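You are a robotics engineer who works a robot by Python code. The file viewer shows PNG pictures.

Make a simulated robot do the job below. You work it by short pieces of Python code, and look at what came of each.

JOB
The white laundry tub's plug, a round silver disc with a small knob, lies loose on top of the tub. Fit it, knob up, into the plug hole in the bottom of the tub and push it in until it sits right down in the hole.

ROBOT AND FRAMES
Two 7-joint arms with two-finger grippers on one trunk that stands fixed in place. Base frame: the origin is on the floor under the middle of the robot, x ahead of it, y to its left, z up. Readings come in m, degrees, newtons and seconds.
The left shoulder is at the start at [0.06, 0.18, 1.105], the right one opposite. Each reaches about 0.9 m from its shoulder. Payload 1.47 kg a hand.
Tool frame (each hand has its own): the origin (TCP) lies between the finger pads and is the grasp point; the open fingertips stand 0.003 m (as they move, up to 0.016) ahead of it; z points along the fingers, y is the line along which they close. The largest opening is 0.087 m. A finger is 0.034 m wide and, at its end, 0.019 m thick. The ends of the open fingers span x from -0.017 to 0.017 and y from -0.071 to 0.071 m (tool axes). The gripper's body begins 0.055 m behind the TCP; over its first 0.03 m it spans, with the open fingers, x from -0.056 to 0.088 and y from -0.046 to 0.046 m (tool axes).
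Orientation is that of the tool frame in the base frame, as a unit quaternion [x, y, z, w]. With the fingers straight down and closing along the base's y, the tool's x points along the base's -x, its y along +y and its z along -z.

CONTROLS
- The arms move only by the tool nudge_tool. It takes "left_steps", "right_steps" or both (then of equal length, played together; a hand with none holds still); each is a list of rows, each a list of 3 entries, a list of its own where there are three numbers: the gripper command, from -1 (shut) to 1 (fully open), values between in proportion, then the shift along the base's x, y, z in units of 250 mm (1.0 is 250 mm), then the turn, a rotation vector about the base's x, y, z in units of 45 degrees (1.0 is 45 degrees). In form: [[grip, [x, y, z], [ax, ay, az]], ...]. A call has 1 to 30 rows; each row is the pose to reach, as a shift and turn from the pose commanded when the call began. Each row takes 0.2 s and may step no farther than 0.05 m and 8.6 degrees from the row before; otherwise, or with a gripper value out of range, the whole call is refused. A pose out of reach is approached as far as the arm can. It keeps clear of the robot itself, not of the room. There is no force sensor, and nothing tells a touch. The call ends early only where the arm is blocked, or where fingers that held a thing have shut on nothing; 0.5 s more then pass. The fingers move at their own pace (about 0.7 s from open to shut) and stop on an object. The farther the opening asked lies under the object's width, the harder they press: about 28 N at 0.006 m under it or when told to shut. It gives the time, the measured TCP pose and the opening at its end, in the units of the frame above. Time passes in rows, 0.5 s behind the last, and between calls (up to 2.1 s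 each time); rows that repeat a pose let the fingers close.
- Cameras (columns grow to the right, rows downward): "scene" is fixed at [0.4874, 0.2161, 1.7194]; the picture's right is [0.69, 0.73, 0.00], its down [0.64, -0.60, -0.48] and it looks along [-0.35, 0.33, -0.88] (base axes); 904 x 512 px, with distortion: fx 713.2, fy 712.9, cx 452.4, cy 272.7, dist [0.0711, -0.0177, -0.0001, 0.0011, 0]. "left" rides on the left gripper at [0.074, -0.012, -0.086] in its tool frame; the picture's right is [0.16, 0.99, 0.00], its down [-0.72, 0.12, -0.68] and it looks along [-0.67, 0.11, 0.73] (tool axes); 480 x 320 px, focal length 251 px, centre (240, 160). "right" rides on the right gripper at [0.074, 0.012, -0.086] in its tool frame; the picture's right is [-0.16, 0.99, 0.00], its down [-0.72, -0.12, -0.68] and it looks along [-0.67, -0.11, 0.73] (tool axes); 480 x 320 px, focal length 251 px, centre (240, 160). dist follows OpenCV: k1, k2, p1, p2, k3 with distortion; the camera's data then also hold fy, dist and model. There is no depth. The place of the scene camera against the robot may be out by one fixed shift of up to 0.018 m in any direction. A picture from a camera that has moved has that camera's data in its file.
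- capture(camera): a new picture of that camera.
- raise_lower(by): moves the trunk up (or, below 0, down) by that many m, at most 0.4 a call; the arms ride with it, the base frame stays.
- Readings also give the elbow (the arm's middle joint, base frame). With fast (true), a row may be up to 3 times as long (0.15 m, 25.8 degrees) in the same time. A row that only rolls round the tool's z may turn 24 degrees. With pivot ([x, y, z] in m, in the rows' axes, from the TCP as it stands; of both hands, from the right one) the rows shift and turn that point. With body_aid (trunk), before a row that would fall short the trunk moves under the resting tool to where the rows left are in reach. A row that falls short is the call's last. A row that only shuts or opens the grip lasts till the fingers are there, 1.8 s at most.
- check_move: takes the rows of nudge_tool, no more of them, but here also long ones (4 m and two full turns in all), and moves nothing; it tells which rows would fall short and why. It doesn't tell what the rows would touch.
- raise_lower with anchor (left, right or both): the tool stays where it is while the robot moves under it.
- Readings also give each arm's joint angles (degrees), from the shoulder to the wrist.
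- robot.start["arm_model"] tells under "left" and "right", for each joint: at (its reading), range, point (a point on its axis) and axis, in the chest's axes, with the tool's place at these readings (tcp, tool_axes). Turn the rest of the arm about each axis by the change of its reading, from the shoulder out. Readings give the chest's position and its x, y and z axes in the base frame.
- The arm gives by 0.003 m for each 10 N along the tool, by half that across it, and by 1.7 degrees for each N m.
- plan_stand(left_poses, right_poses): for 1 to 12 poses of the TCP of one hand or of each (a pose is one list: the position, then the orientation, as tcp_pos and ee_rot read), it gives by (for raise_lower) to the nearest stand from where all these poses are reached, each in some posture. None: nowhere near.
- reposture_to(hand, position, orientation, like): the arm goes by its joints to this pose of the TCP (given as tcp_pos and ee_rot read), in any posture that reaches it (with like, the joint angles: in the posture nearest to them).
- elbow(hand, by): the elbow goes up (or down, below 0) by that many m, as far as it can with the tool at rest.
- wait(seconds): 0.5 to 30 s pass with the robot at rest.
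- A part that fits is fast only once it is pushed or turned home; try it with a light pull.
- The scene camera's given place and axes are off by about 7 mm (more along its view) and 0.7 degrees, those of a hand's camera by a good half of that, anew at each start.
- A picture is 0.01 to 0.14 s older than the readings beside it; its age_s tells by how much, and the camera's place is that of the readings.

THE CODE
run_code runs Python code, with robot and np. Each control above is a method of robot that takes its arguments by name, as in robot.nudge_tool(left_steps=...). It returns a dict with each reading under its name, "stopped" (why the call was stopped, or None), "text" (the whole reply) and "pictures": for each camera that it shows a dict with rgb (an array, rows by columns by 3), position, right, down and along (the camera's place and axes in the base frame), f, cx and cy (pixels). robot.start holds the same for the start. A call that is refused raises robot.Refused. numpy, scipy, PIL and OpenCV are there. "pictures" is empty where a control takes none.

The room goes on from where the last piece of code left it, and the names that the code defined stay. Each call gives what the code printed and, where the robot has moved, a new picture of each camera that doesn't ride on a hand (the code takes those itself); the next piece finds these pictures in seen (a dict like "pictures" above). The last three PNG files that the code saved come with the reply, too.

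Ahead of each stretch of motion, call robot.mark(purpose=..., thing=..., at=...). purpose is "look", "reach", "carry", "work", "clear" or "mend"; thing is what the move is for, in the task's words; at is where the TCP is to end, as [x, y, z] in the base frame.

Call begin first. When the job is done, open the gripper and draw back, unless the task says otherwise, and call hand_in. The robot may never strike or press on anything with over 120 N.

Request:
begin()

```text
The code runs in /workdir/runs/start0.
time_s: 0.0
left_tcp_pos: [0.1868, 0.5619, 1.1725]
left_ee_rot: [0.0, 1.0, 0.001, 0.0]
left_opening: 0.0868
left_joint angles: [54.0, -12.3, -8.7, 106.6, -11.7, 68.0, -60.0]
left_elbow: [0.0301, 0.277, 1.4564]
right_tcp_pos: [0.4608, 0.0588, 1.1138]
right_ee_rot: [-0.001, 1.0, 0.0, 0.0]
right_opening: 0.0866
right_joint angles: [-32.2, 30.3, 5.3, 99.9, -20.7, 63.9, 48.5]
right_elbow: [0.2413, -0.168, 1.4232]
trunk travel left (down, up): [-0.105, 0.125]
chest position: [0.0288, 0.0005, 1.1042]
chest axes: [[1.0, 0.0002, 0.0], [-0.0002, 1.0, 0.0], [0.0, 0.0, 1.0]]
at 0 s; pictures: scene
```

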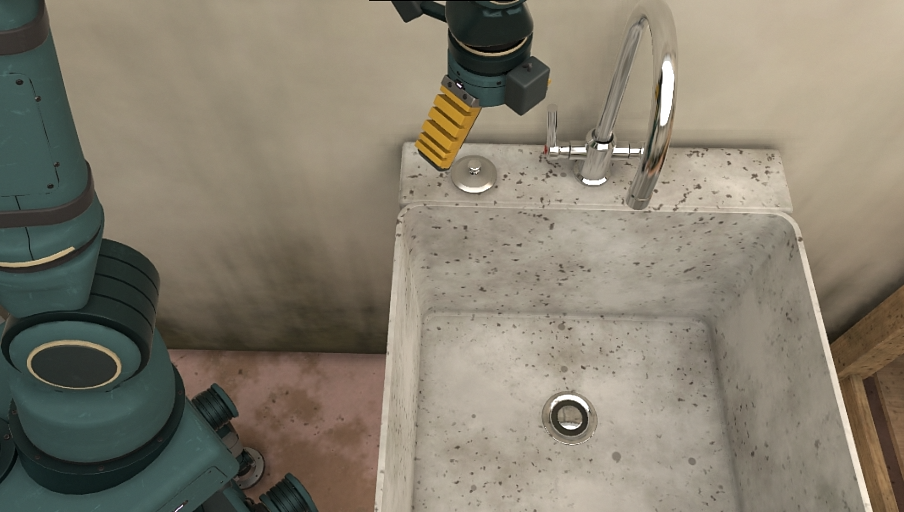

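```python
from PIL import Image
import cv2, json
print({k:v for k,v in robot.start.items() if k not in('pictures',)})
P={}
for c in ['scene','left','right']:
    r=robot.capture(camera=c)
    p=r['pictures'][c]; P[c]=p
    print(c,{k:v for k,v in p.items() if k!='rgb'})
    im=Image.fromarray(p['rgb']); 
    im=im.resize((im.width*2,im.height*2),Image.LANCZOS); im.save(f'{c}0.png')
print(r['text'])
```

```text
{'stopped': None, 'text': 'time_s: 0.0\nleft_tcp_pos: [0.1868, 0.5619, 1.1725]\nleft_ee_rot: [0.0, 1.0, 0.001, 0.0]\nleft_opening: 0.0868\nleft_joint angles: [54.0, -12.3, -8.7, 106.6, -11.7, 68.0, -60.0]\nleft_elbow: [0.0301, 0.277, 1.4564]\nright_tcp_pos: [0.4608, 0.0588, 1.1138]\nright_ee_rot: [-0.001, 1.0, 0.0, 0.0]\nright_opening: 0.0866\nright_joint angles: [-32.2, 30.3, 5.3, 99.9, -20.7, 63.9, 48.5]\nright_elbow: [0.2413, -0.168, 1.4232]\ntrunk travel left (down, up): [-0.105, 0.125]\nchest position: [0.0288, 0.0005, 1.1042]\nchest axes: [[1.0, 0.0002, 0.0], [-0.0002, 1.0, 0.0], [0.0, 0.0, 1.0]]', 'time_s': 0.0, 'left_tcp_pos': [0.1868, 0.5619, 1.1725], 'left_ee_rot': [0.0, 1.0, 0.001, 0.0], 'left_opening': 0.0868, 'left_joint angles': [54.0, -12.3, -8.7, 106.6, -11.7, 68.0, -60.0], 'left_elbow': [0.0301, 0.277, 1.4564], 'right_tcp_pos': [0.4608, 0.0588, 1.1138], 'right_ee_rot': [-0.001, 1.0, 0.0, 0.0], 'right_opening': 0.0866, 'right_joint angles': [-32.2, 30.3, 5.3, 99.9, -20.7, 63.9, 48.5], 'right_elbow': [0.2413, -0.168, 1.4232], 'trunk travel left (down, up)': [-0.105, 0.125], 'chest position': [0.0288, 0.0005, 1.1042], 'chest axes': [[1.0, 0.0002, 0.0], [-0.0002, 1.0, 0.0], [0.0, 0.0, 1.0]], 'arm_model': {'left': {'at': [53.99, -12.34, -8.68, 106.62, -11.74, 67.97, -60.03], 'range': [[-129.0, 129.0], [-84.0, 118.0], [-147.0, 147.0], [2.0, 147.0], [-164.0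, 164.0], [-115.0, 115.0], [-172.0, 172.0]], 'point': [[0.03, 0.1229, -0.1556], [0.03, 0.1797, 0.0], [0.0163, 0.1985, 0.1067], [0.001, 0.2759, 0.3519], [0.0511, 0.378, 0.3456], [0.1569, 0.5615, 0.2599], [0.1569, 0.5615, 0.1899]], 'axis': [[0.0, 0.3429, 0.9394], [-0.8089, 0.5523, -0.2016], [0.1256, -0.1726, -0.977], [-0.8863, 0.4229, -0.1887], [-0.4631, -0.803, 0.3751], [-0.8663, 0.4995, 0.0], [-0.0001, 0.0, 1.0]], 'slides': [False, False, False, False, False, False, False], 'tcp': [0.1569, 0.5615, 0.0675], 'tool_axes': [[-1.0, 0.0, -0.0001], [0.0, 1.0, 0.0], [0.0001, 0.0, -1.0]]}, 'right': {'at': [-32.18, 30.35, 5.31, 99.88, -20.75, 63.93, 48.54], 'range': [[-129.0, 129.0], [-84.0, 118.0], [-147.0, 147.0], [2.0, 147.0], [-164.0, 164.0], [-115.0, 115.0], [-172.0, 172.0]], 'point': [[0.03, -0.1229, -0.1556], [0.03, -0.1797, 0.0], [0.0767, -0.1844, 0.0986], [0.2111, -0.17, 0.3178], [0.2952, -0.0949, 0.3021], [0.4311, 0.059, 0.2017], [0.431, 0.059, 0.1317]], 'axis': [[0.0, 0.3429, -0.9394], [-0.5326, 0.7951, 0.2902], [0.4277, -0.0431, 0.9029], [-0.5979, 0.7357, 0.3183], [0.5946, 0.6733, -0.4395], [-0.7496, 0.662, 0.0001], [-0.0001, 0.0, -1.0]], 'slides': [False, False, False, False, False, False, False], 'tcp': [0.431, 0.059, 0.0093], 'tool_axes': [[-1.0, -0.0002, 0.0001], [-0.0002, 1.0, 0.0], [-0.0001, 0.0, -1.0]]}}}
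scene {'position': array([0.4874, 0.2161, 1.7194]), 'right': array([0.6875, 0.7262, 0.    ]), 'down': array([ 0.6368, -0.6028, -0.4808]), 'along': array([-0.3491,  0.3305, -0.8768]), 'f': 713.2, 'cx': 452.4, 'cy': 272.7, 'fy': 712.9, 'dist': array([ 0.0711, -0.0177, -0.0001,  0.0011,  0.    ]), 'model': 'radial', 'age_s': 0.112}
left {'position': array([0.1136, 0.5482, 1.2596]), 'right': array([-1.580e-01,  9.874e-01,  1.000e-04]), 'down': array([0.7249, 0.116 , 0.679 ]), 'along': array([ 0.6705,  0.1073, -0.7342]), 'f': 251.2, 'cx': 240.0, 'cy': 160.0, 'age_s': 0.1}
right {'position': array([0.3876, 0.0709, 1.2013]), 'right': array([0.1581, 0.9874, 0.    ]), 'down': array([ 0.7239, -0.116 ,  0.68  ]), 'along': array([ 0.6715, -0.1075, -0.7332]), 'f': 251.2, 'cx': 240.0, 'cy': 160.0, 'age_s': 0.111}
taken
at 0 s; pictures: scene0.png, left0.png, right0.png
```

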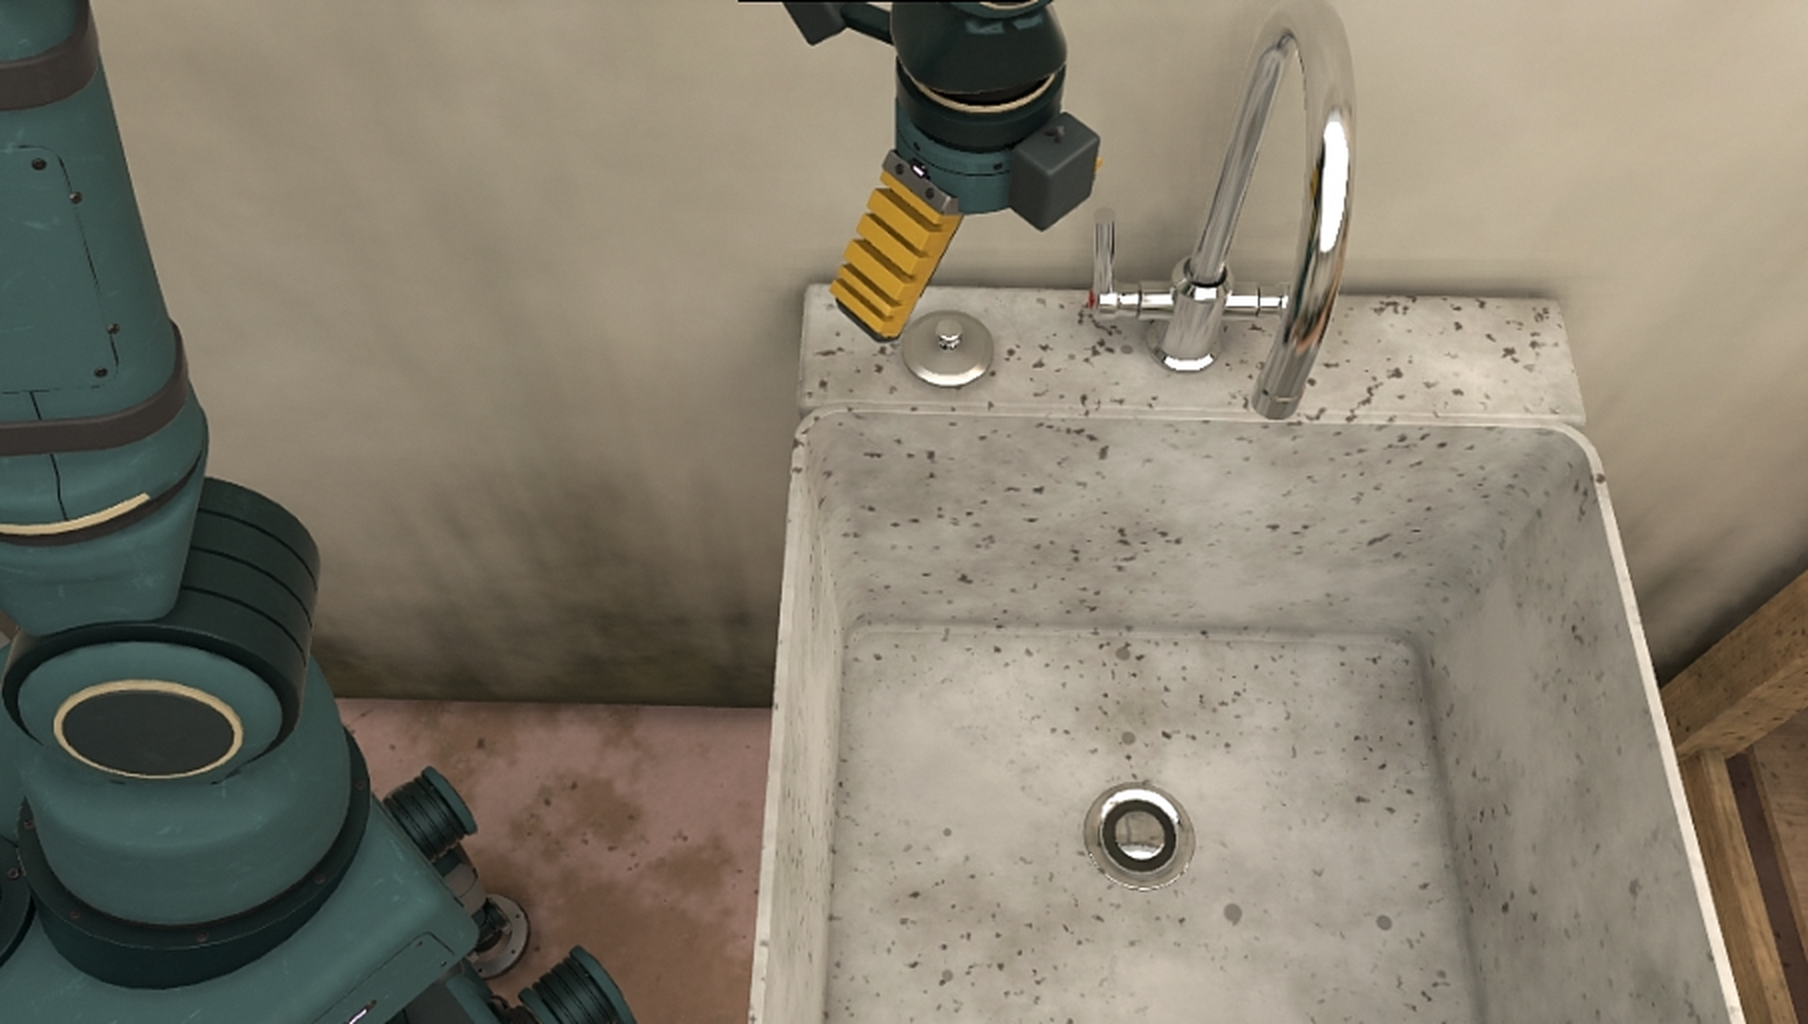

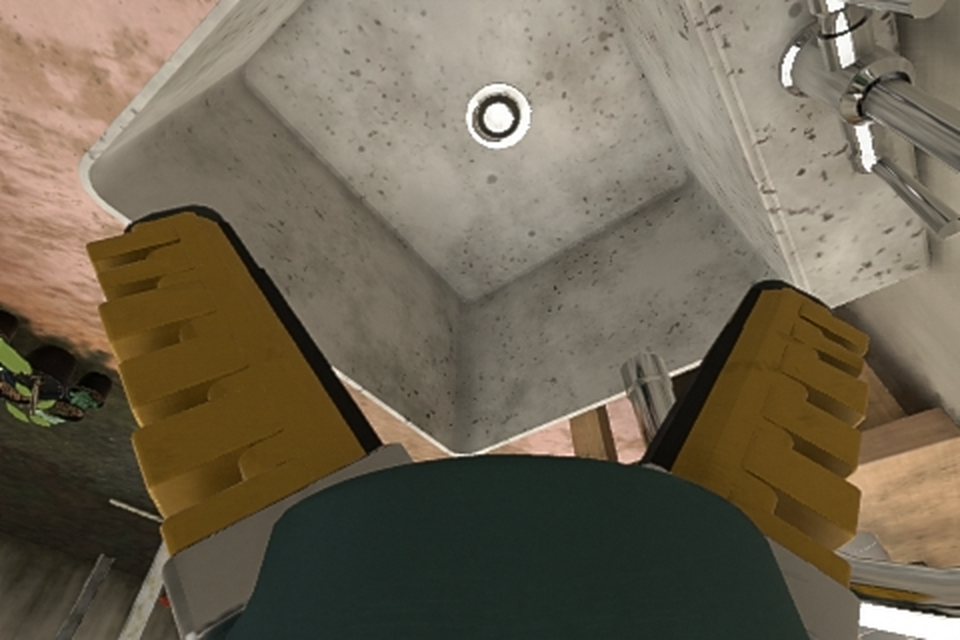

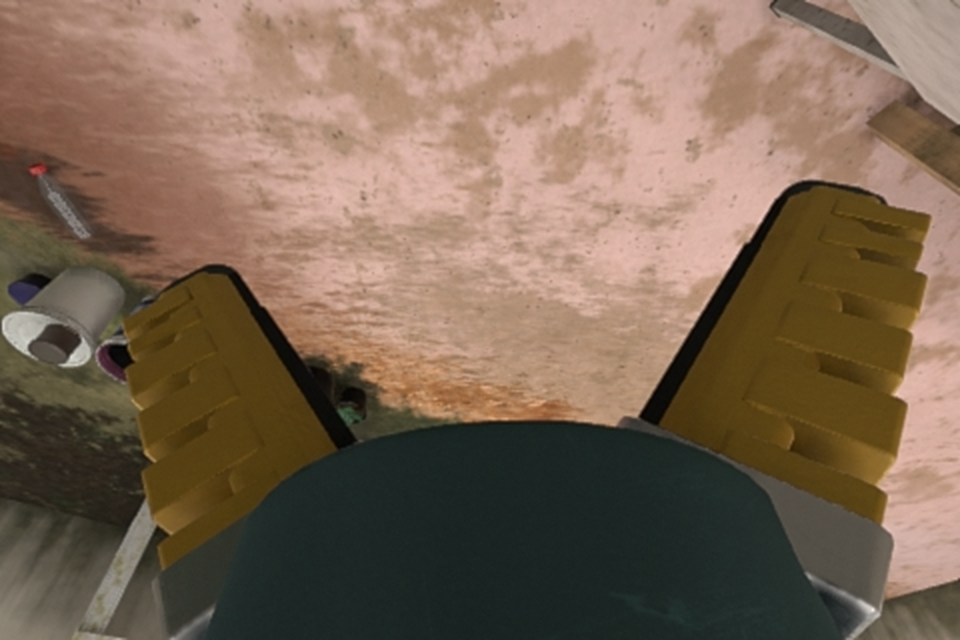

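```python
from scipy.spatial.transform import Rotation as Rot
def ray(p,u,v):
    fx=p['f']; fy=p.get('fy',fx)
    if 'dist' in p:
        K=np.array([[fx,0,p['cx']],[0,fy,p['cy']],[0,0,1]])
        x,y=cv2.undistortPoints(np.array([[[u,v]]],float),K,np.array(p['dist'],float))[0,0]
    else: x=(u-p['cx'])/fx; y=(v-p['cy'])/fy
    d=p['along']+x*p['right']+y*p['down']; return np.array(p['position']),d/np.linalg.norm(d)
def proj(p,X):
    X=np.atleast_2d(X)-p['position']; z=X@p['along']; x=X@p['right']/z; y=X@p['down']/z
    if 'dist' in p:
        k1,k2,p1,p2,k3=p['dist']; r2=x*x+y*y; s=1+k1*r2+k2*r2**2+k3*r2**3
        x,y=x*s+2*p1*x*y+p2*(r2+2*x*x), y*s+p1*(r2+2*y*y)+2*p2*x*y
    return np.stack([p['cx']+p['f']*x,p['cy']+p.get('fy',p['f'])*y],1)
def tri(rs):
    A=np.zeros((3,3));b=np.zeros(3)
    for o,d in rs:
        M=np.eye(3)-np.outer(d,d);A+=M;b+=M@o
    X=np.linalg.solve(A,b)
    return X,[float(np.linalg.norm(np.cross(X-o,d))) for o,d in rs]
def onz(p,u,v,z):
    o,d=ray(p,u,v); return o+d*(z-o[2])/d[2]
def crop(p,u0,v0,u1,v1,s,name=None,grid=10):
    from PIL import ImageDraw
    im=Image.fromarray(p['rgb'][v0:v1,u0:u1]).resize(((u1-u0)*s,(v1-v0)*s),Image.BICUBIC)
    d=ImageDraw.Draw(im)
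    for u in range((u0+grid-1)//grid*grid,u1,grid):
        x=(u-u0+.5)*s; d.line([x,0,x,6],fill=(255,0,0)); d.text((x+2,6),str(u),fill=(255,0,0))
    for v in range((v0+grid-1)//grid*grid,v1,grid):
        y=(v-v0+.5)*s; d.line([0,y,6,y],fill=(255,0,0)); d.text((8,y-5),str(v),fill=(255,0,0))
    if name: im.save(name)
    return im
np.set_printoptions(precision=4,suppress=True)
S=P['scene'];L=P['left']
print('hole',tri([ray(S,569.5,417.5),ray(L,249,57.5)]))
crop(S,435,135,515,210,11,'a.png'); crop(S,530,380,610,455,11,'b.png'); crop(L,340,0,480,170,6,'c.png')
```

```text
hole (array([0.3622, 0.608 , 0.5698]), [0.005925930470220436, 0.005925930470220278])
at 0 s; pictures: a.png, b.png, c.png
```

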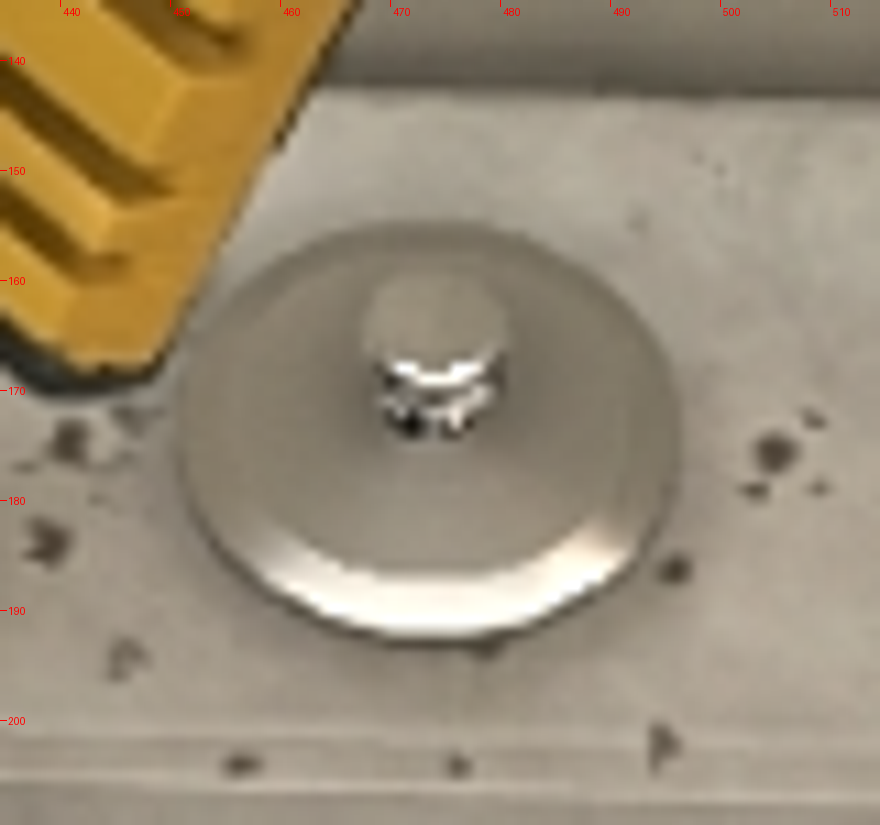

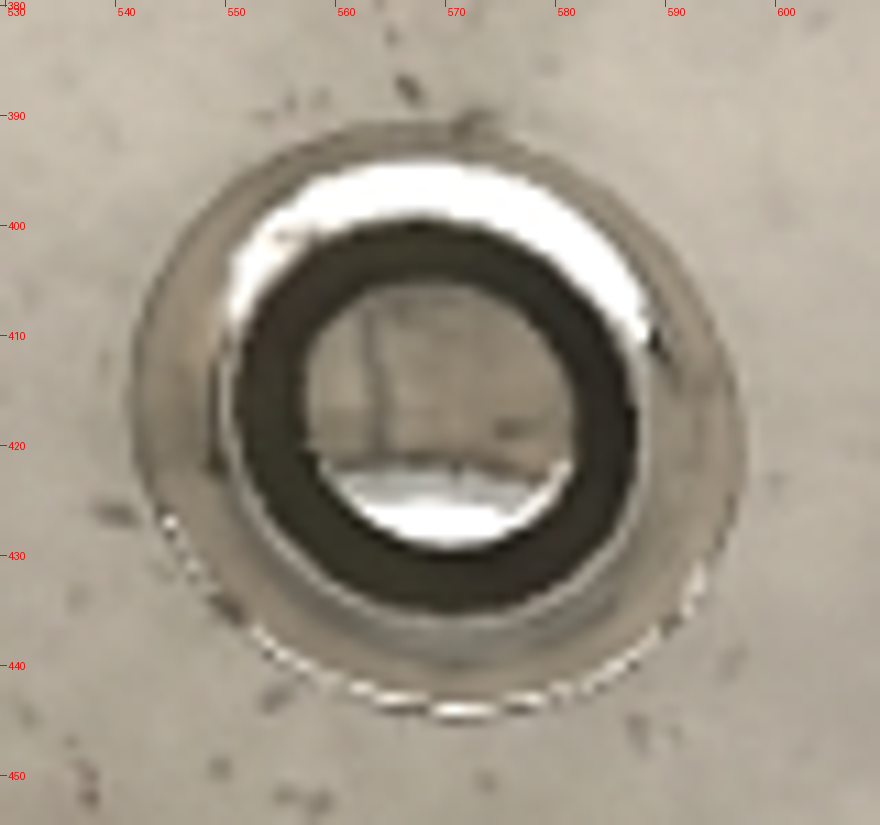

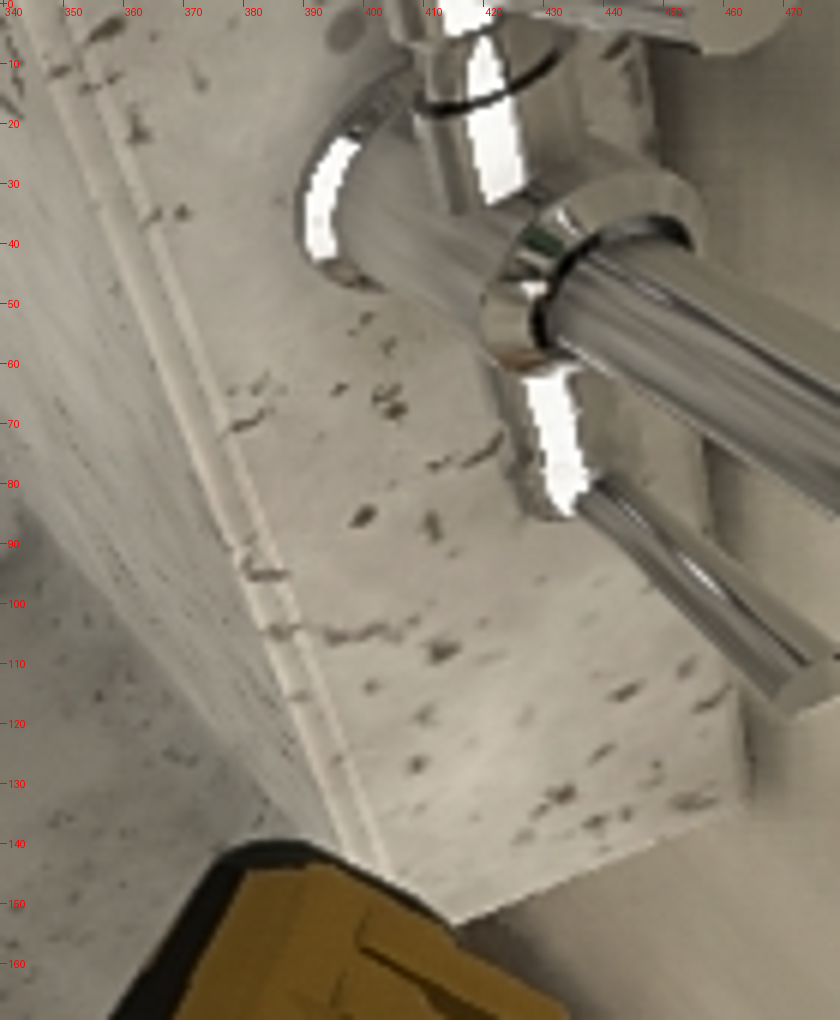

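```python
for n,a,b in [('corner',(779,150),(463,134)),('spot',(563,174.5),(397,5)),('spot floor',(616,456),(245.5,89.3)),('spot floor2',(691.5,461),(265.5,115)),('spout',(637.5,203),(322,182))]:
    print(n,tri([ray(S,*a),ray(L,*b)]))
def rect(p,z,x0,x1,y0,y1,res=0.001):
    # rows: -x (x up), cols: -y (y left)
    xs=np.arange(x1,x0,-res); ys=np.arange(y1,y0,-res)
    Y,X=np.meshgrid(ys,xs); pts=np.stack([X.ravel(),Y.ravel(),np.full(X.size,z)],1)
    uv=proj(p,pts).astype(np.float32).reshape(X.shape+(2,))
    return cv2.remap(p['rgb'],uv[...,0],uv[...,1],cv2.INTER_CUBIC)
Image.fromarray(np.hstack([rect(S,0.86,-0.1,0.8,0.2,1.1),rect(L,0.86,-0.1,0.8,0.2,1.1)])).save('a.png')
crop(S,530,80,810,230,6,'b.png',20)
```

```text
corner (array([0.332 , 1.0184, 0.8745]), [0.003285242664428274, 0.0032852426644281564])
spot (array([0.1523, 0.7512, 0.8972]), [0.001913636547368819, 0.0019136365473687179])
spot floor (array([0.4547, 0.6145, 0.5717]), [0.005881410428715317, 0.0058814104287150774])
spot floor2 (array([0.5398, 0.6974, 0.5614]), [0.003337297864867851, 0.0033372978648679736])
spout (array([0.3043, 0.6695, 1.0699]), [0.001966586387431089, 0.001966586387431492])
at 0 s; pictures: a.png, b.png
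```

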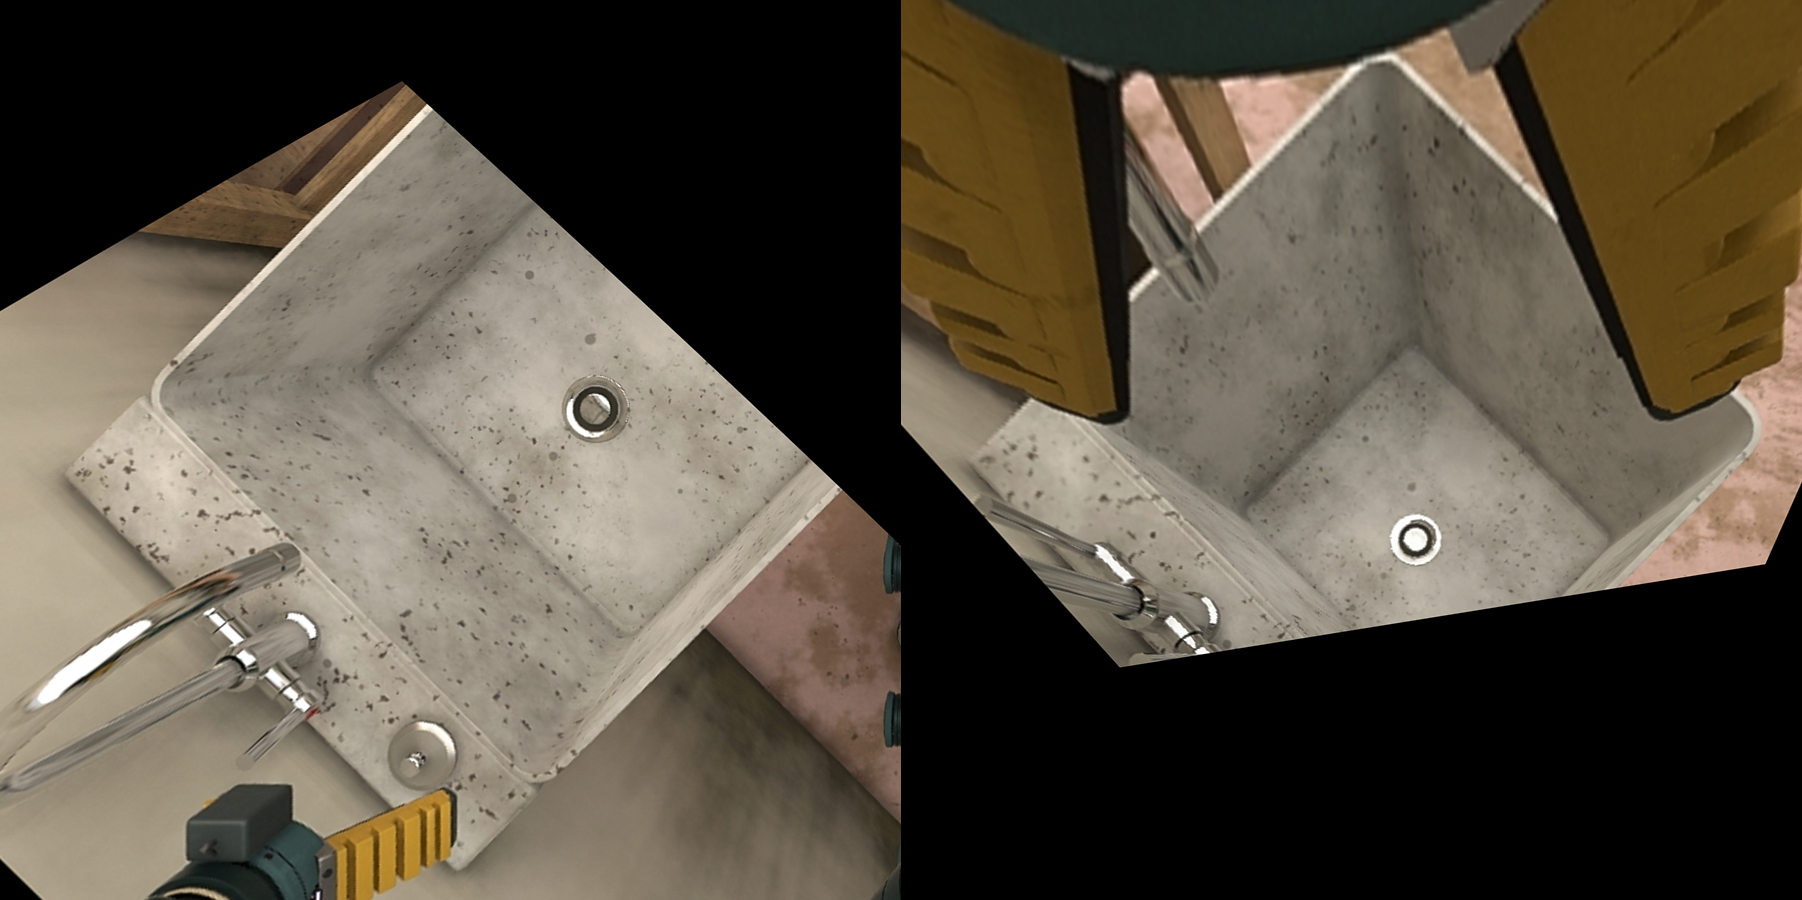

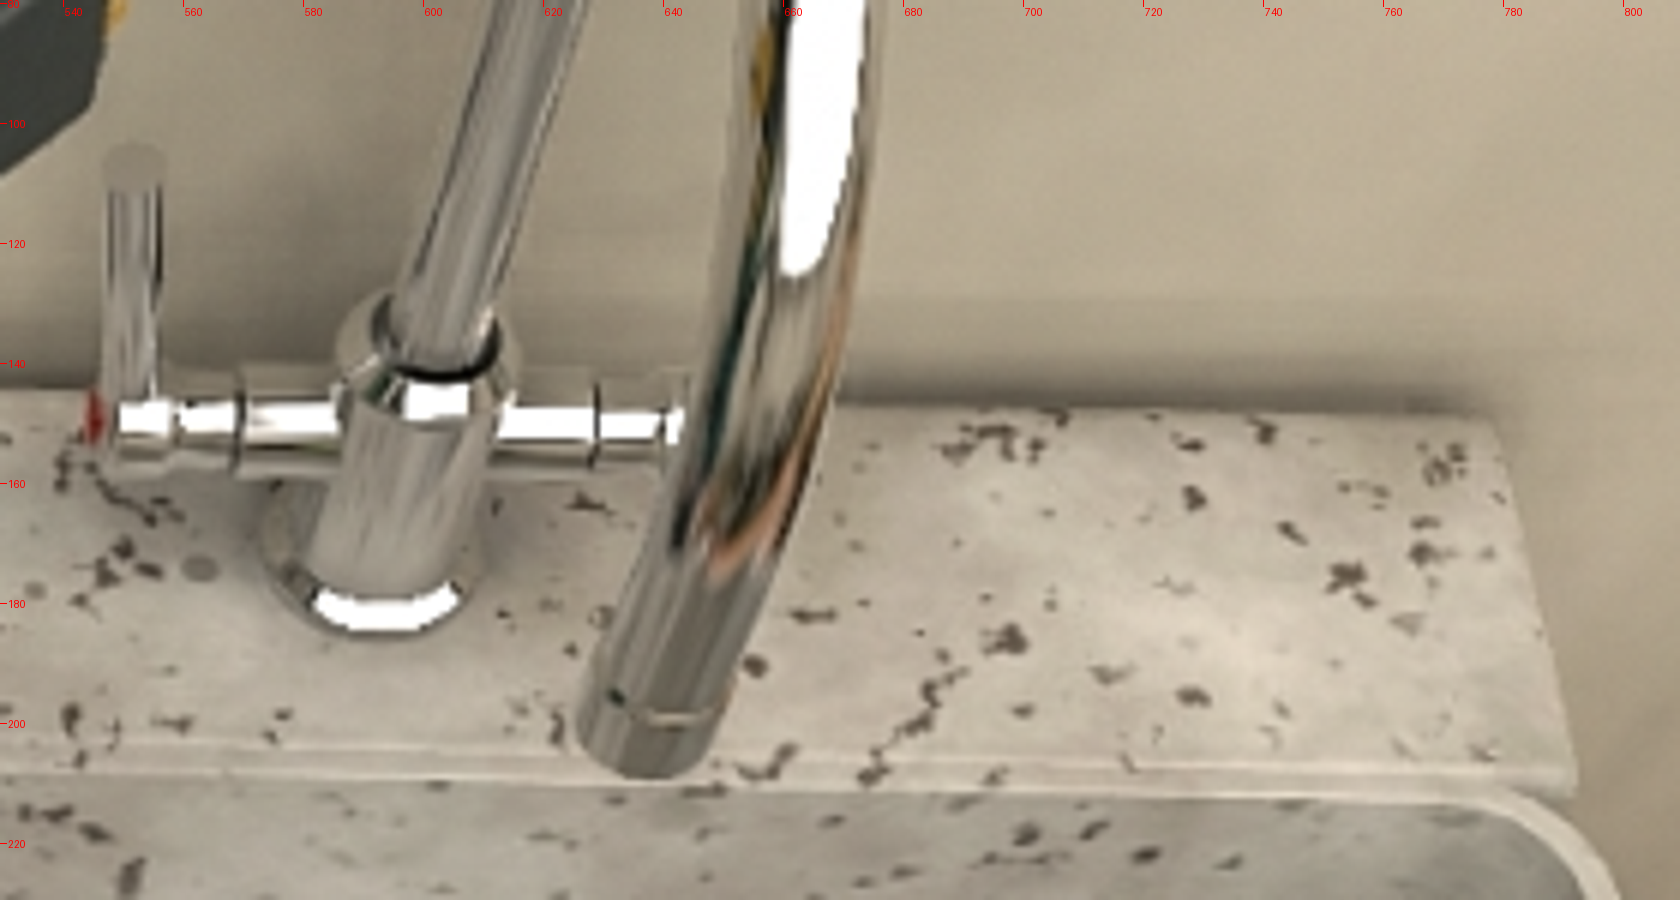

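```python
led=[((655,190),(399.7,85.5)),((697.5,186),(413,108)),((728,195.5),(409,127)),((754,175.5),(433,132)),((728.5,162.5),(443.5,115)),((675,208.5),(386,105)),((576.5,198.5),(369.5,35)),((563,174.5),(397,5))]
for a,b in led: print(tri([ray(S,*a),ray(L,*b)]))
zl=0.89
A=onz(S,403,142.5,zl);B=onz(S,779,150,zl); t=(B-A)/np.linalg.norm(B-A); n=np.array([t[1],-t[0],0])
print('back edge',A,B,t,np.degrees(np.arctan2(t[1],t[0])))
pl=onz(S,473.5,173.7,zl+0.008); print('plug',pl,'from back edge',(pl-A)@n,(pl-A)@t)
for u,v in [(170,349.5),(385,354)]:
    W=onz(S,u,v,0); print('wall foot',W,(W-pl)@n)
print('knob',[onz(S,474,164,z) for z in (0.91,0.915,0.92,0.925)])
print('lever',tri([ray(S,551.5,107),ray(L,462,1)]))
print('diam',np.linalg.norm(onz(S,450.5,174,zl+.008)-onz(S,496.5,174,zl+.008)))
print(proj(S,np.array([[0.1868,0.5619,1.1725],[0.1868+.017,0.5619-0.0435,1.1695],[0.1868-.017,0.5619-0.0435,1.1695],[0.1868+.017,0.5619-0.071,1.18],[0.1868-.017,0.5619-0.071,1.18],[0.1868,0.5619,1.1725+0.055],[0.1868,0.5619,1.1725+0.1224]])))
crop(S,380,0,570,190,5,'a.png',20); crop(L,30,80,450,320,4,'b.png',20)
```

```text
(array([0.2556, 0.8289, 0.8859]), [0.0006477372169065214, 0.0006477372169066333])
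(array([0.2915, 0.8792, 0.8821]), [0.0012495387128774094, 0.001249538712877247])
(array([0.3302, 0.8986, 0.8798]), [0.001106948741541867, 0.001106948741541753])
(array([0.3346, 0.953 , 0.8782]), [0.0021820571192946027, 0.002182057119294689])
(array([0.2966, 0.9437, 0.8809]), [0.002312749034542388, 0.0023127490345423744])
(array([0.2933, 0.8285, 0.8817]), [0.00034224733078533213, 0.0003422473307852909])
(array([0.1913, 0.7375, 0.8922]), [0.0019425852881670713, 0.0019425852881668182])
(array([0.1523, 0.7512, 0.8972]), [0.001913636547368819, 0.0019136365473687179])
back edge [-0.0513  0.6261  0.89  ] [0.3337 1.0081 0.89  ] [0.7099 0.7043 0.    ] 44.77139036636613
plug [0.0645 0.6577 0.898 ] from back edge 0.05913697922339672 0.10448771712083536
wall foot [-0.5329  0.1818  0.    ] -0.08293573631744536
wall foot [-0.1429  0.5729  0.    ] -0.08582832871002438
knob [array([0.0591, 0.6635, 0.91  ]), array([0.0617, 0.6607, 0.915 ]), array([0.0644, 0.6579, 0.92  ]), array([0.067 , 0.6552, 0.925 ])]
lever (array([0.1277, 0.7264, 1.0324]), [0.0010080384628300683, 0.0010080384628304243])
diam 0.06525868448840931
[[497.9539 132.561 ]
 [478.1743 169.494 ]
 [453.641  148.8895]
 [457.3533 179.1057]
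 [432.5199 157.7758]
 [501.4345  92.7825]
 [506.5404  34.7798]]
at 0 s; pictures: a.png, b.png
```

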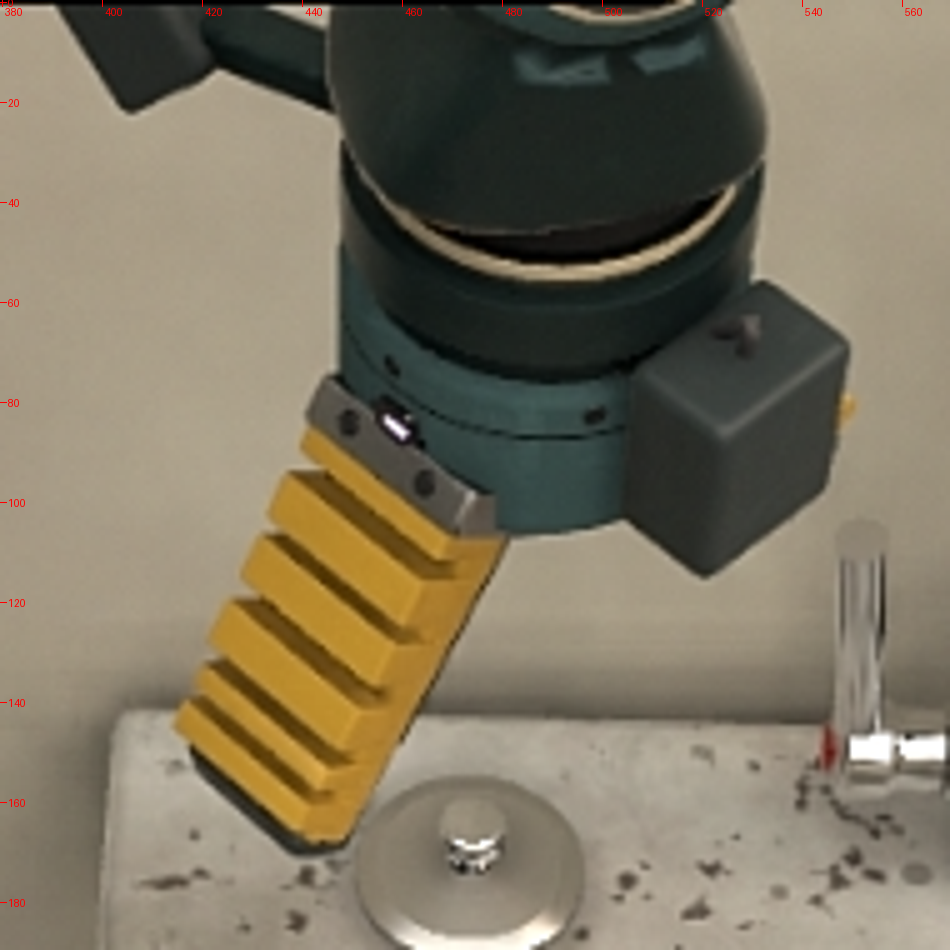

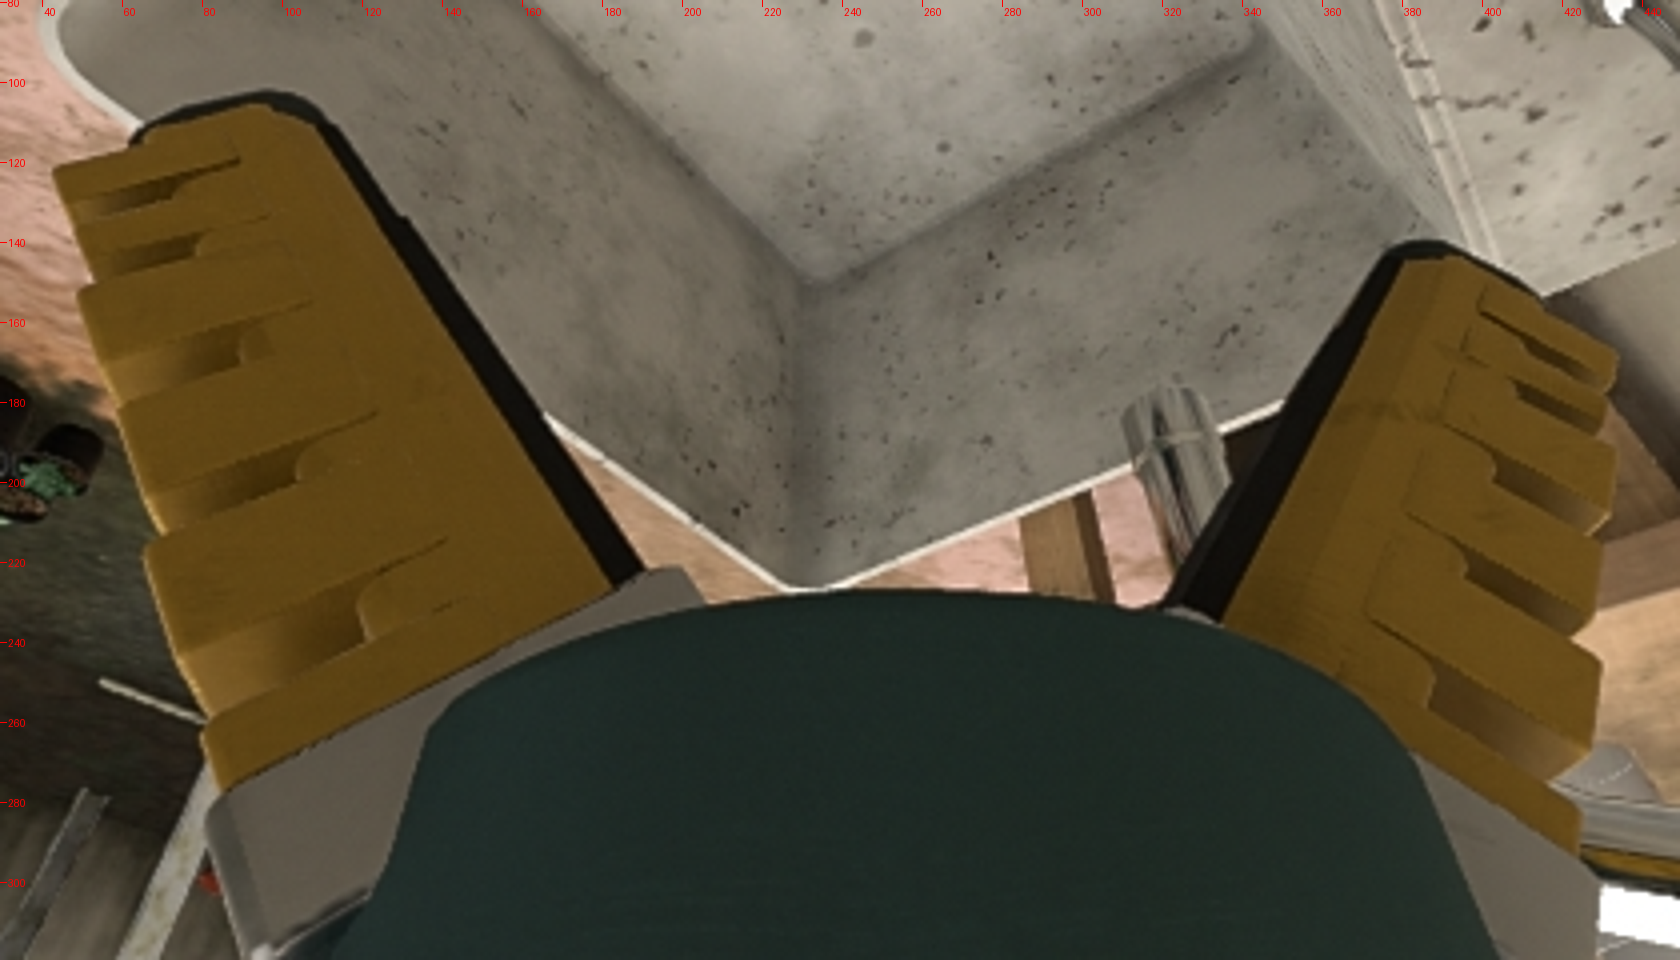

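```python
from scipy.optimize import least_squares
def adj(p,dp,dr,R=None):
    q=dict(p); 
    if R is not None: dp=R@dp; dr=R@dr
    M=Rot.from_rotvec(dr).as_matrix()
    q['position']=p['position']+dp
    for k in('right','down','along'): q[k]=M@p[k]
    return q
R0=Rot.from_quat(robot.start['left_ee_rot']).as_matrix(); T0=np.array(robot.start['left_tcp_pos'])
flo=[((569.2,417.3),(249,57.5)),((616,456),(245.3,89.0)),((691.5,461),(265.3,116.2))]
def res(x):
    s=adj(S,x[0:3],x[3:6]); l=adj(L,x[6:9],x[9:12],R0); r=[x[0:3]/.012,x[3:6]/np.radians(.5),x[6:9]/.003,x[9:12]/np.radians(.3)]
    for a,b in led+[((779,150),(463,134))]:
        r.append((proj(l,onz(s,*a,x[12]))[0]-b)/.6)
    for i,(a,b) in enumerate(flo):
        r.append((proj(l,onz(s,*a,x[13+i]))[0]-b)/.6)
    r.append([(x[14]-x[13])/.004,(x[15]-x[14])/.004])
    X=onz(s,414,144,x[16]); r.append((proj(l,X)[0]-(42.5,122))/3); r.append([(X[0]-(T0[0]-.017))/.002,(X[1]-(T0[1]-.071))/.002])
    return np.concatenate(r)
x0=np.r_[np.zeros(12),.885,.57,.57,.57,1.18]
o=least_squares(res,x0,x_scale=.01); x=o.x; print(x,o.fun)
print(np.sqrt(np.diag(np.linalg.inv(o.jac.T@o.jac))))
S1=adj(S,x[0:3],x[3:6]); L1=adj(L,x[6:9],x[9:12],R0); zl=x[12]
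A=onz(S1,403,142.5,zl);B=onz(S1,779,150,zl); t=(B-A)/np.linalg.norm(B-A); n=np.array([t[1],-t[0],0])
pl=onz(S1,473.5,173.7,zl+0.008); print('plug',pl,(pl-A)@n,t)
for u,v in [(170,349.5),(385,354)]:
    W=onz(S1,u,v,0); print('wall foot',W,(W-pl)@n)
hole=onz(S1,569.2,417.3,x[13]); print('hole',hole)
print('lever',tri([ray(S1,551.5,107),ray(L1,462,1)]),'spout',tri([ray(S1,637.5,203),ray(L1,322,182)]))
for tg in [pl+[0,0,.1],pl+[0,0,.02],hole+[0,0,.02]]:
    print(robot.check_move(left_steps=[[0,list((tg-T0)/.25),[0,0,1]]])['text'])
```

```text
[ 0.0103  0.01   -0.0068  0.0004 -0.0075  0.0011  0.0019  0.0006 -0.0004
 -0.0056 -0.0007  0.0018  0.8569  0.5407  0.5425  0.5425  1.188 ] [ 0.8578  0.836  -0.5633  0.0442 -0.8592  0.1264  0.6348  0.1874 -0.1404
 -1.0659 -0.1289  0.3394  1.1261 -0.2801  0.3337 -0.0812 -0.1325 -0.3521
  0.0757  0.0636  0.1777 -0.163  -1.0598  0.1557  0.5025 -0.4826 -0.8366
 -0.3661 -0.3953  1.6166 -0.2828  0.2311  0.411  -0.1517  0.1819  0.1058
  0.4468  0.0171  0.1893  0.0087  0.2802 -0.2641]
[0.0068 0.0061 0.0095 0.0052 0.0053 0.0049 0.0021 0.0021 0.003  0.0041
 0.0044 0.0045 0.0087 0.0156 0.0155 0.0156 0.0037]
plug [0.0686 0.6801 0.8649] 0.06034502281787812 [0.706  0.7082 0.    ]
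wall foot [-0.5013  0.1917  0.    ] -0.0588704077739036
wall foot [-0.116   0.5805  0.    ] -0.060507300880719275
hole [0.3754 0.6198 0.5407]
lever (array([0.1286, 0.7568, 0.9966]), [0.0004004861814062164, 0.0004004861814064348]) spout (array([0.3178, 0.6815, 1.0571]), [0.0007494573430518065, 0.0007494573430518889])
every row is in reach
every row is in reach
every row is in reach
at 0 s; pictures: scene
```

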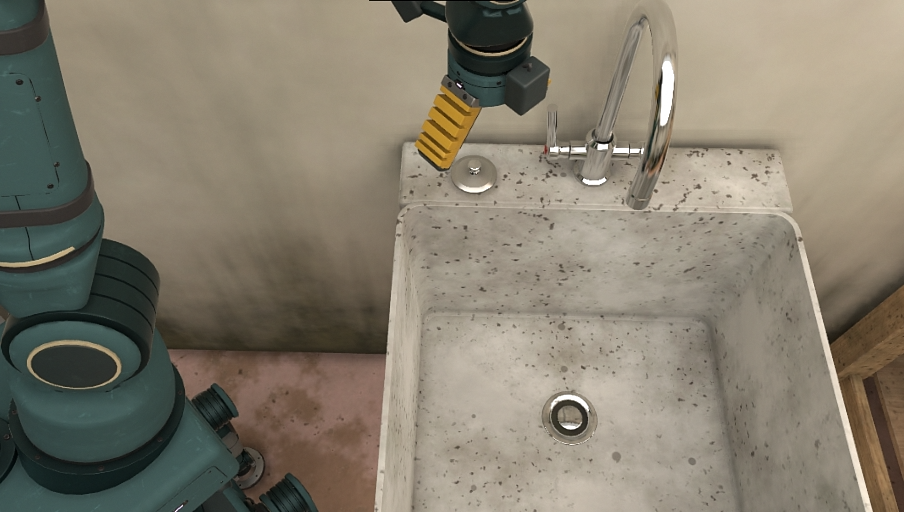

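```python
cmd={'p':T0.copy(),'R':Rot.from_quat([0,1,0,0]),'g':1.0}
def G(w): return float(np.clip(2*w/0.087-1,-1,1))
def yawR(d): return Rot.from_euler('z',d,degrees=True)*Rot.from_quat([0,1,0,0])
def rows_to(p,R=None,g=None,via=(),N=None,vmax=0.04,gspan=(0,1)):
    from math import comb
    R=cmd['R'] if R is None else R; g=cmd['g'] if g is None else g
    C=np.array([cmd['p'],*via,p],float); k=len(C)-1
    u=np.linspace(0,1,400)[:,None]; Bz=sum(comb(k,i)*u**i*(1-u)**(k-i)*C[i] for i in range(k+1))
    sl=np.r_[0,np.cumsum(np.linalg.norm(np.diff(Bz,axis=0),axis=1))]
    rv=(R*cmd['R'].inv()).as_rotvec(degrees=True)
    if N is None: N=int(max(2,np.ceil(1.5*sl[-1]/vmax),np.ceil(1.5*np.linalg.norm(rv)/8)))
    rows=[]
    for i in range(1,N+1):
        a=i/N; s=a*a*(3-2*a)
        q=np.array([np.interp(s*sl[-1],sl,Bz[:,j]) for j in range(3)])
        gs=np.clip((a-gspan[0])/(gspan[1]-gspan[0]),0,1)
        rows.append([float(cmd['g']+(g-cmd['g'])*gs),[float(v) for v in (q-cmd['p'])/.25],[float(v) for v in rv*s/45]])
    return rows,dict(p=np.array(p,float),R=R,g=g)
last={}
def go(*a,**k):
    rows,c=rows_to(*a,**k); r=robot.nudge_tool(left_steps=rows); cmd.update(c); last.update(r)
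    print('stopped:',r['stopped'],'| cmd',c['p'],{k:v for k,v in r.items() if k.startswith('left') or k in('time_s','chest position')}); return r
shots=[dict(L=L,S=S,T=T0,R=R0)]
def shoot(name='l.png'):
    l=robot.capture(camera='left')['pictures']['left']; s=robot.capture(camera='scene')['pictures']['scene']
    shots.append(dict(L=l,S=s,T=np.array(last['left_tcp_pos']),R=Rot.from_quat(last['left_ee_rot']).as_matrix(),w=last['left_opening']))
    Image.fromarray(l['rgb']).resize((1440,960),Image.BICUBIC).save(name); print('shot',len(shots)-1); return l,s
tg=pl+0.035*n-0.005*t; tg[2]=0.985
robot.mark(purpose='reach',thing='plug',at=[float(v) for v in tg])
r=go(tg,yawR(45),G(0.042)); print(list(r['pictures']))
l,s=shoot()
```

```text
stopped: None | cmd [0.0899 0.6518 0.985 ] {'time_s': 2.3, 'left_tcp_pos': [0.0887, 0.6514, 0.9841], 'left_ee_rot': [-0.383, 0.924, -0.001, 0.0], 'left_opening': 0.0435, 'left_joint angles': [66.2, 11.4, -22.7, 106.7, 5.4, 42.9, -45.9], 'left_elbow': [0.0896, 0.3963, 1.3999], "left joints allow a turn about the tool's z of": [130.0, -260.0], 'chest position': [0.0288, 0.0006, 1.1042]}
[]
shot 1
at 2 s; pictures: scene, l.png
```

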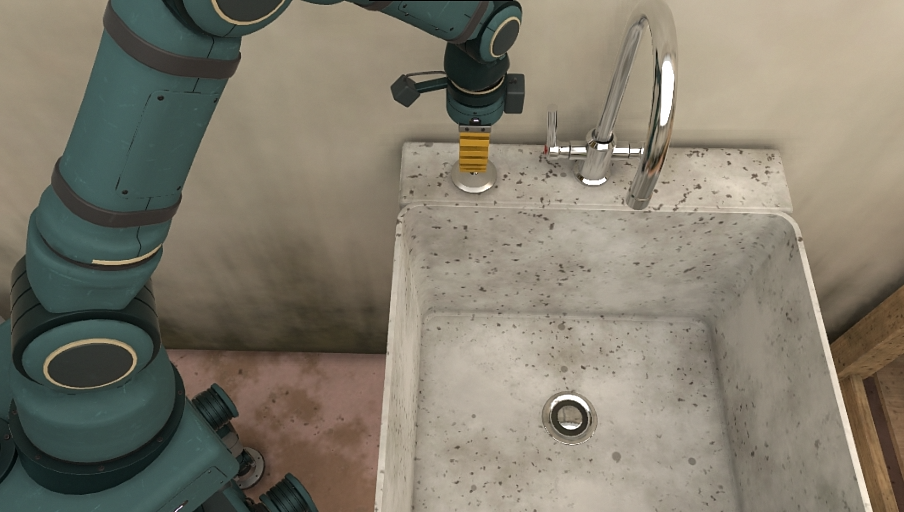

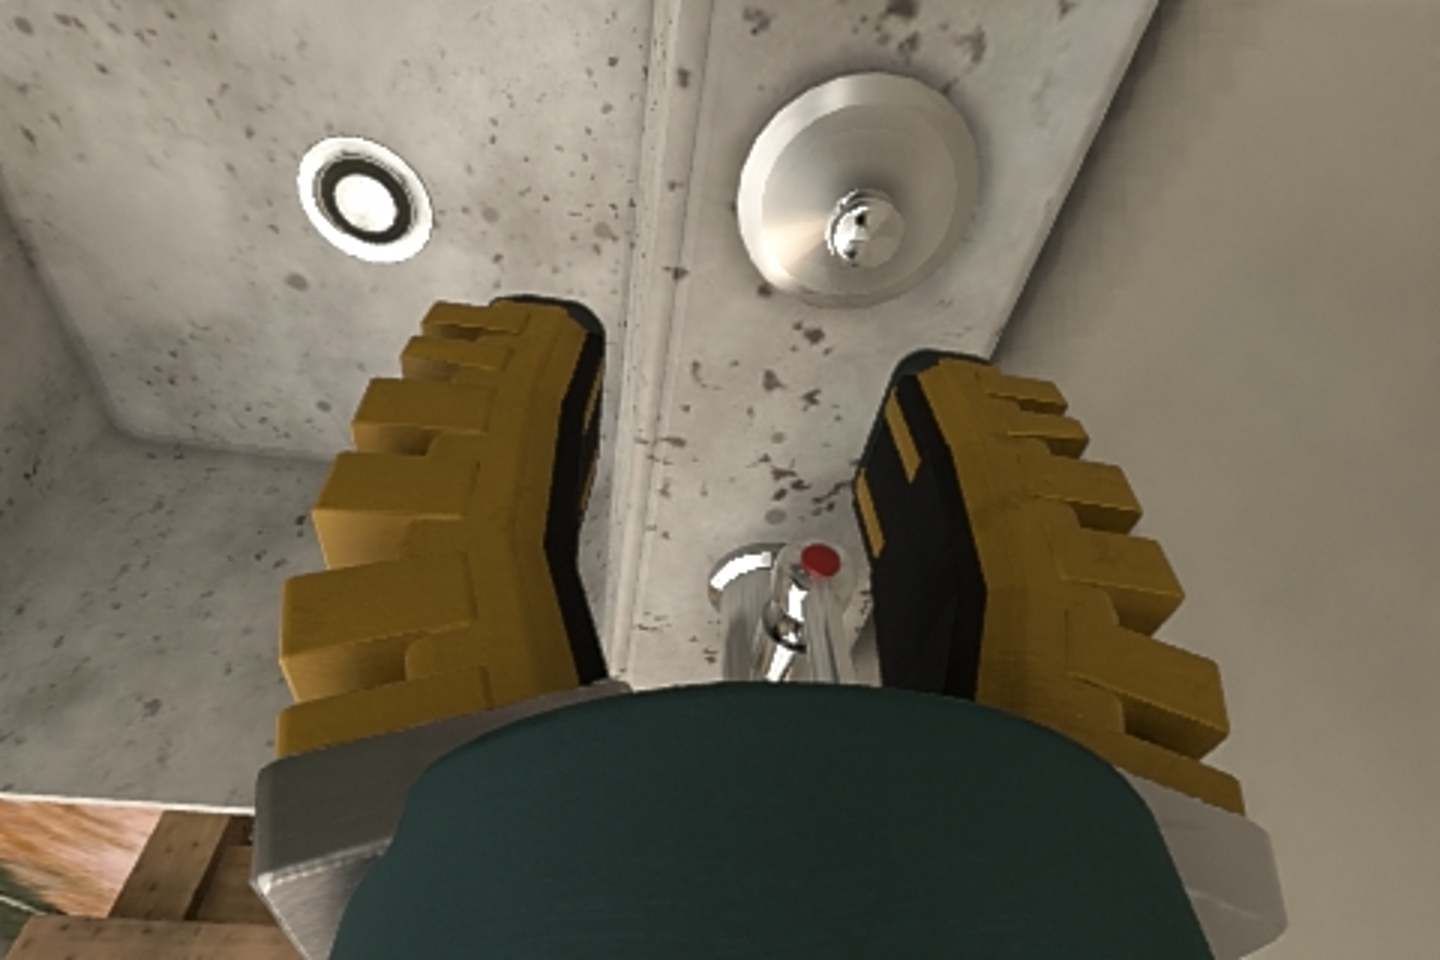

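```python
def cam(key,x):
    if key=='S': return adj(S,x[0:3],x[3:6])
    sh=shots[key]; c=adj(sh['L'],x[6:9],x[9:12],sh['R'])
    k=14+6*key
    if len(x)>=k+6: c=adj(c,x[k:k+3],x[k+3:k+6])
    return c
# tracks: (kind, {cam:(u,v)})
tracks=[('l',{'S':a,0:b}) for a,b in led]
tracks[6][1][1]=(224.5,147.5) if False else None
del tracks[6][1][1]
tracks[7][1][1]=(258.3,171.8)
tracks+=[('l',{'S':(505,175.7),1:(271,111)}),('l',{'S':(495.8,186.3),1:(254.7,96)}),('l',{'S':(441,174.7),1:(300.3,2.3)}),('l',{'S':(456.5,204),1:(227.3,25.3)}),
 ('h',{'S':(569.2,417.3),0:(249,57.5),1:(121.3,66.3)}),('f',{'S':(616,456),0:(245.3,89),1:(98.7,93.7)}),('f',{'S':(691.5,461),0:(265.3,116.2),1:(107.7,135.3)})]
def tpoint(kind,ob,C,x):
    rs=[ray(C[k],*uv) for k,uv in ob.items()]
    X=tri(rs)[0]
    A=np.zeros((3,3));b=np.zeros(3)
    for (k,uv),(o,d) in zip(ob.items(),rs):
        M=(np.eye(3)-np.outer(d,d))*(C[k]['f']/np.linalg.norm(X-o))**2;A+=M;b+=M@o
    if kind=='l': A[2,2]+=1e10;b[2]+=1e10*x[12]
    return np.linalg.solve(A,b)
def BA(x,sig=.5):
    nsh=len(shots); x=np.r_[x,np.zeros(14+6*nsh-len(x))]
    def res(x):
        C={k:cam(k,x) for k in ['S',*range(nsh)]}
        r=[x[0:3]/.012,x[3:6]/np.radians(.5),x[6:9]/.003,x[9:12]/np.radians(.3),[x[13]-.55]]
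        r.append((x[14:].reshape(-1,6)/[.0003,.0003,.0003,.001,.001,.001]).ravel())
        for kind,ob in tracks:
            X=tpoint(kind,ob,C,x)
            for k,uv in ob.items(): r.append((proj(C[k],X)[0]-uv)/sig)
        return np.concatenate(r)
    o=least_squares(res,x,x_scale=.003,loss='soft_l1',f_scale=2,max_nfev=25)
    print('x',o.x[:13],'\nsd',np.sqrt(np.diag(np.linalg.inv(o.jac.T@o.jac)))[:13],'rms',np.sqrt(np.mean(o.fun[13+6*nsh:]**2))*sig)
    return o.x
X1=BA(np.r_[x[:13],.55])
C={k:cam(k,X1) for k in ['S',0,1]}
for kind,ob in tracks[-3:]: print(tpoint(kind,ob,C,X1))
print('plug',tri([ray(C['S'],473.5,173.7),ray(C[1],286,62.5)]),'knob',tri([ray(C['S'],474,164),ray(C[1],290,77)]))
crop(shots[1]['L'],235,15,340,115,9,'a.png'); crop(shots[1]['S'],380,0,570,200,5,'b.png',20)
```

```text
x [ 0.0101  0.0055 -0.0116  0.0034 -0.0028  0.001   0.0036 -0.0035 -0.0006
 -0.0066  0.0018  0.0011  0.8583] 
sd [0.0076 0.0062 0.007  0.0054 0.0064 0.0052 0.0021 0.0019 0.003  0.0039
 0.0032 0.0047 0.0041] rms 0.1801132747367223
[0.3705 0.6154 0.547 ]
[0.4649 0.6229 0.5479]
[0.5517 0.7055 0.5473]
plug (array([0.0611, 0.6803, 0.8568]), [0.0013411475176781577, 0.0013411475176781822]) knob (array([0.0619, 0.6805, 0.8816]), [0.00028152376931229854, 0.0002815237693124182])
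at 2 s; pictures: a.png, b.png
```

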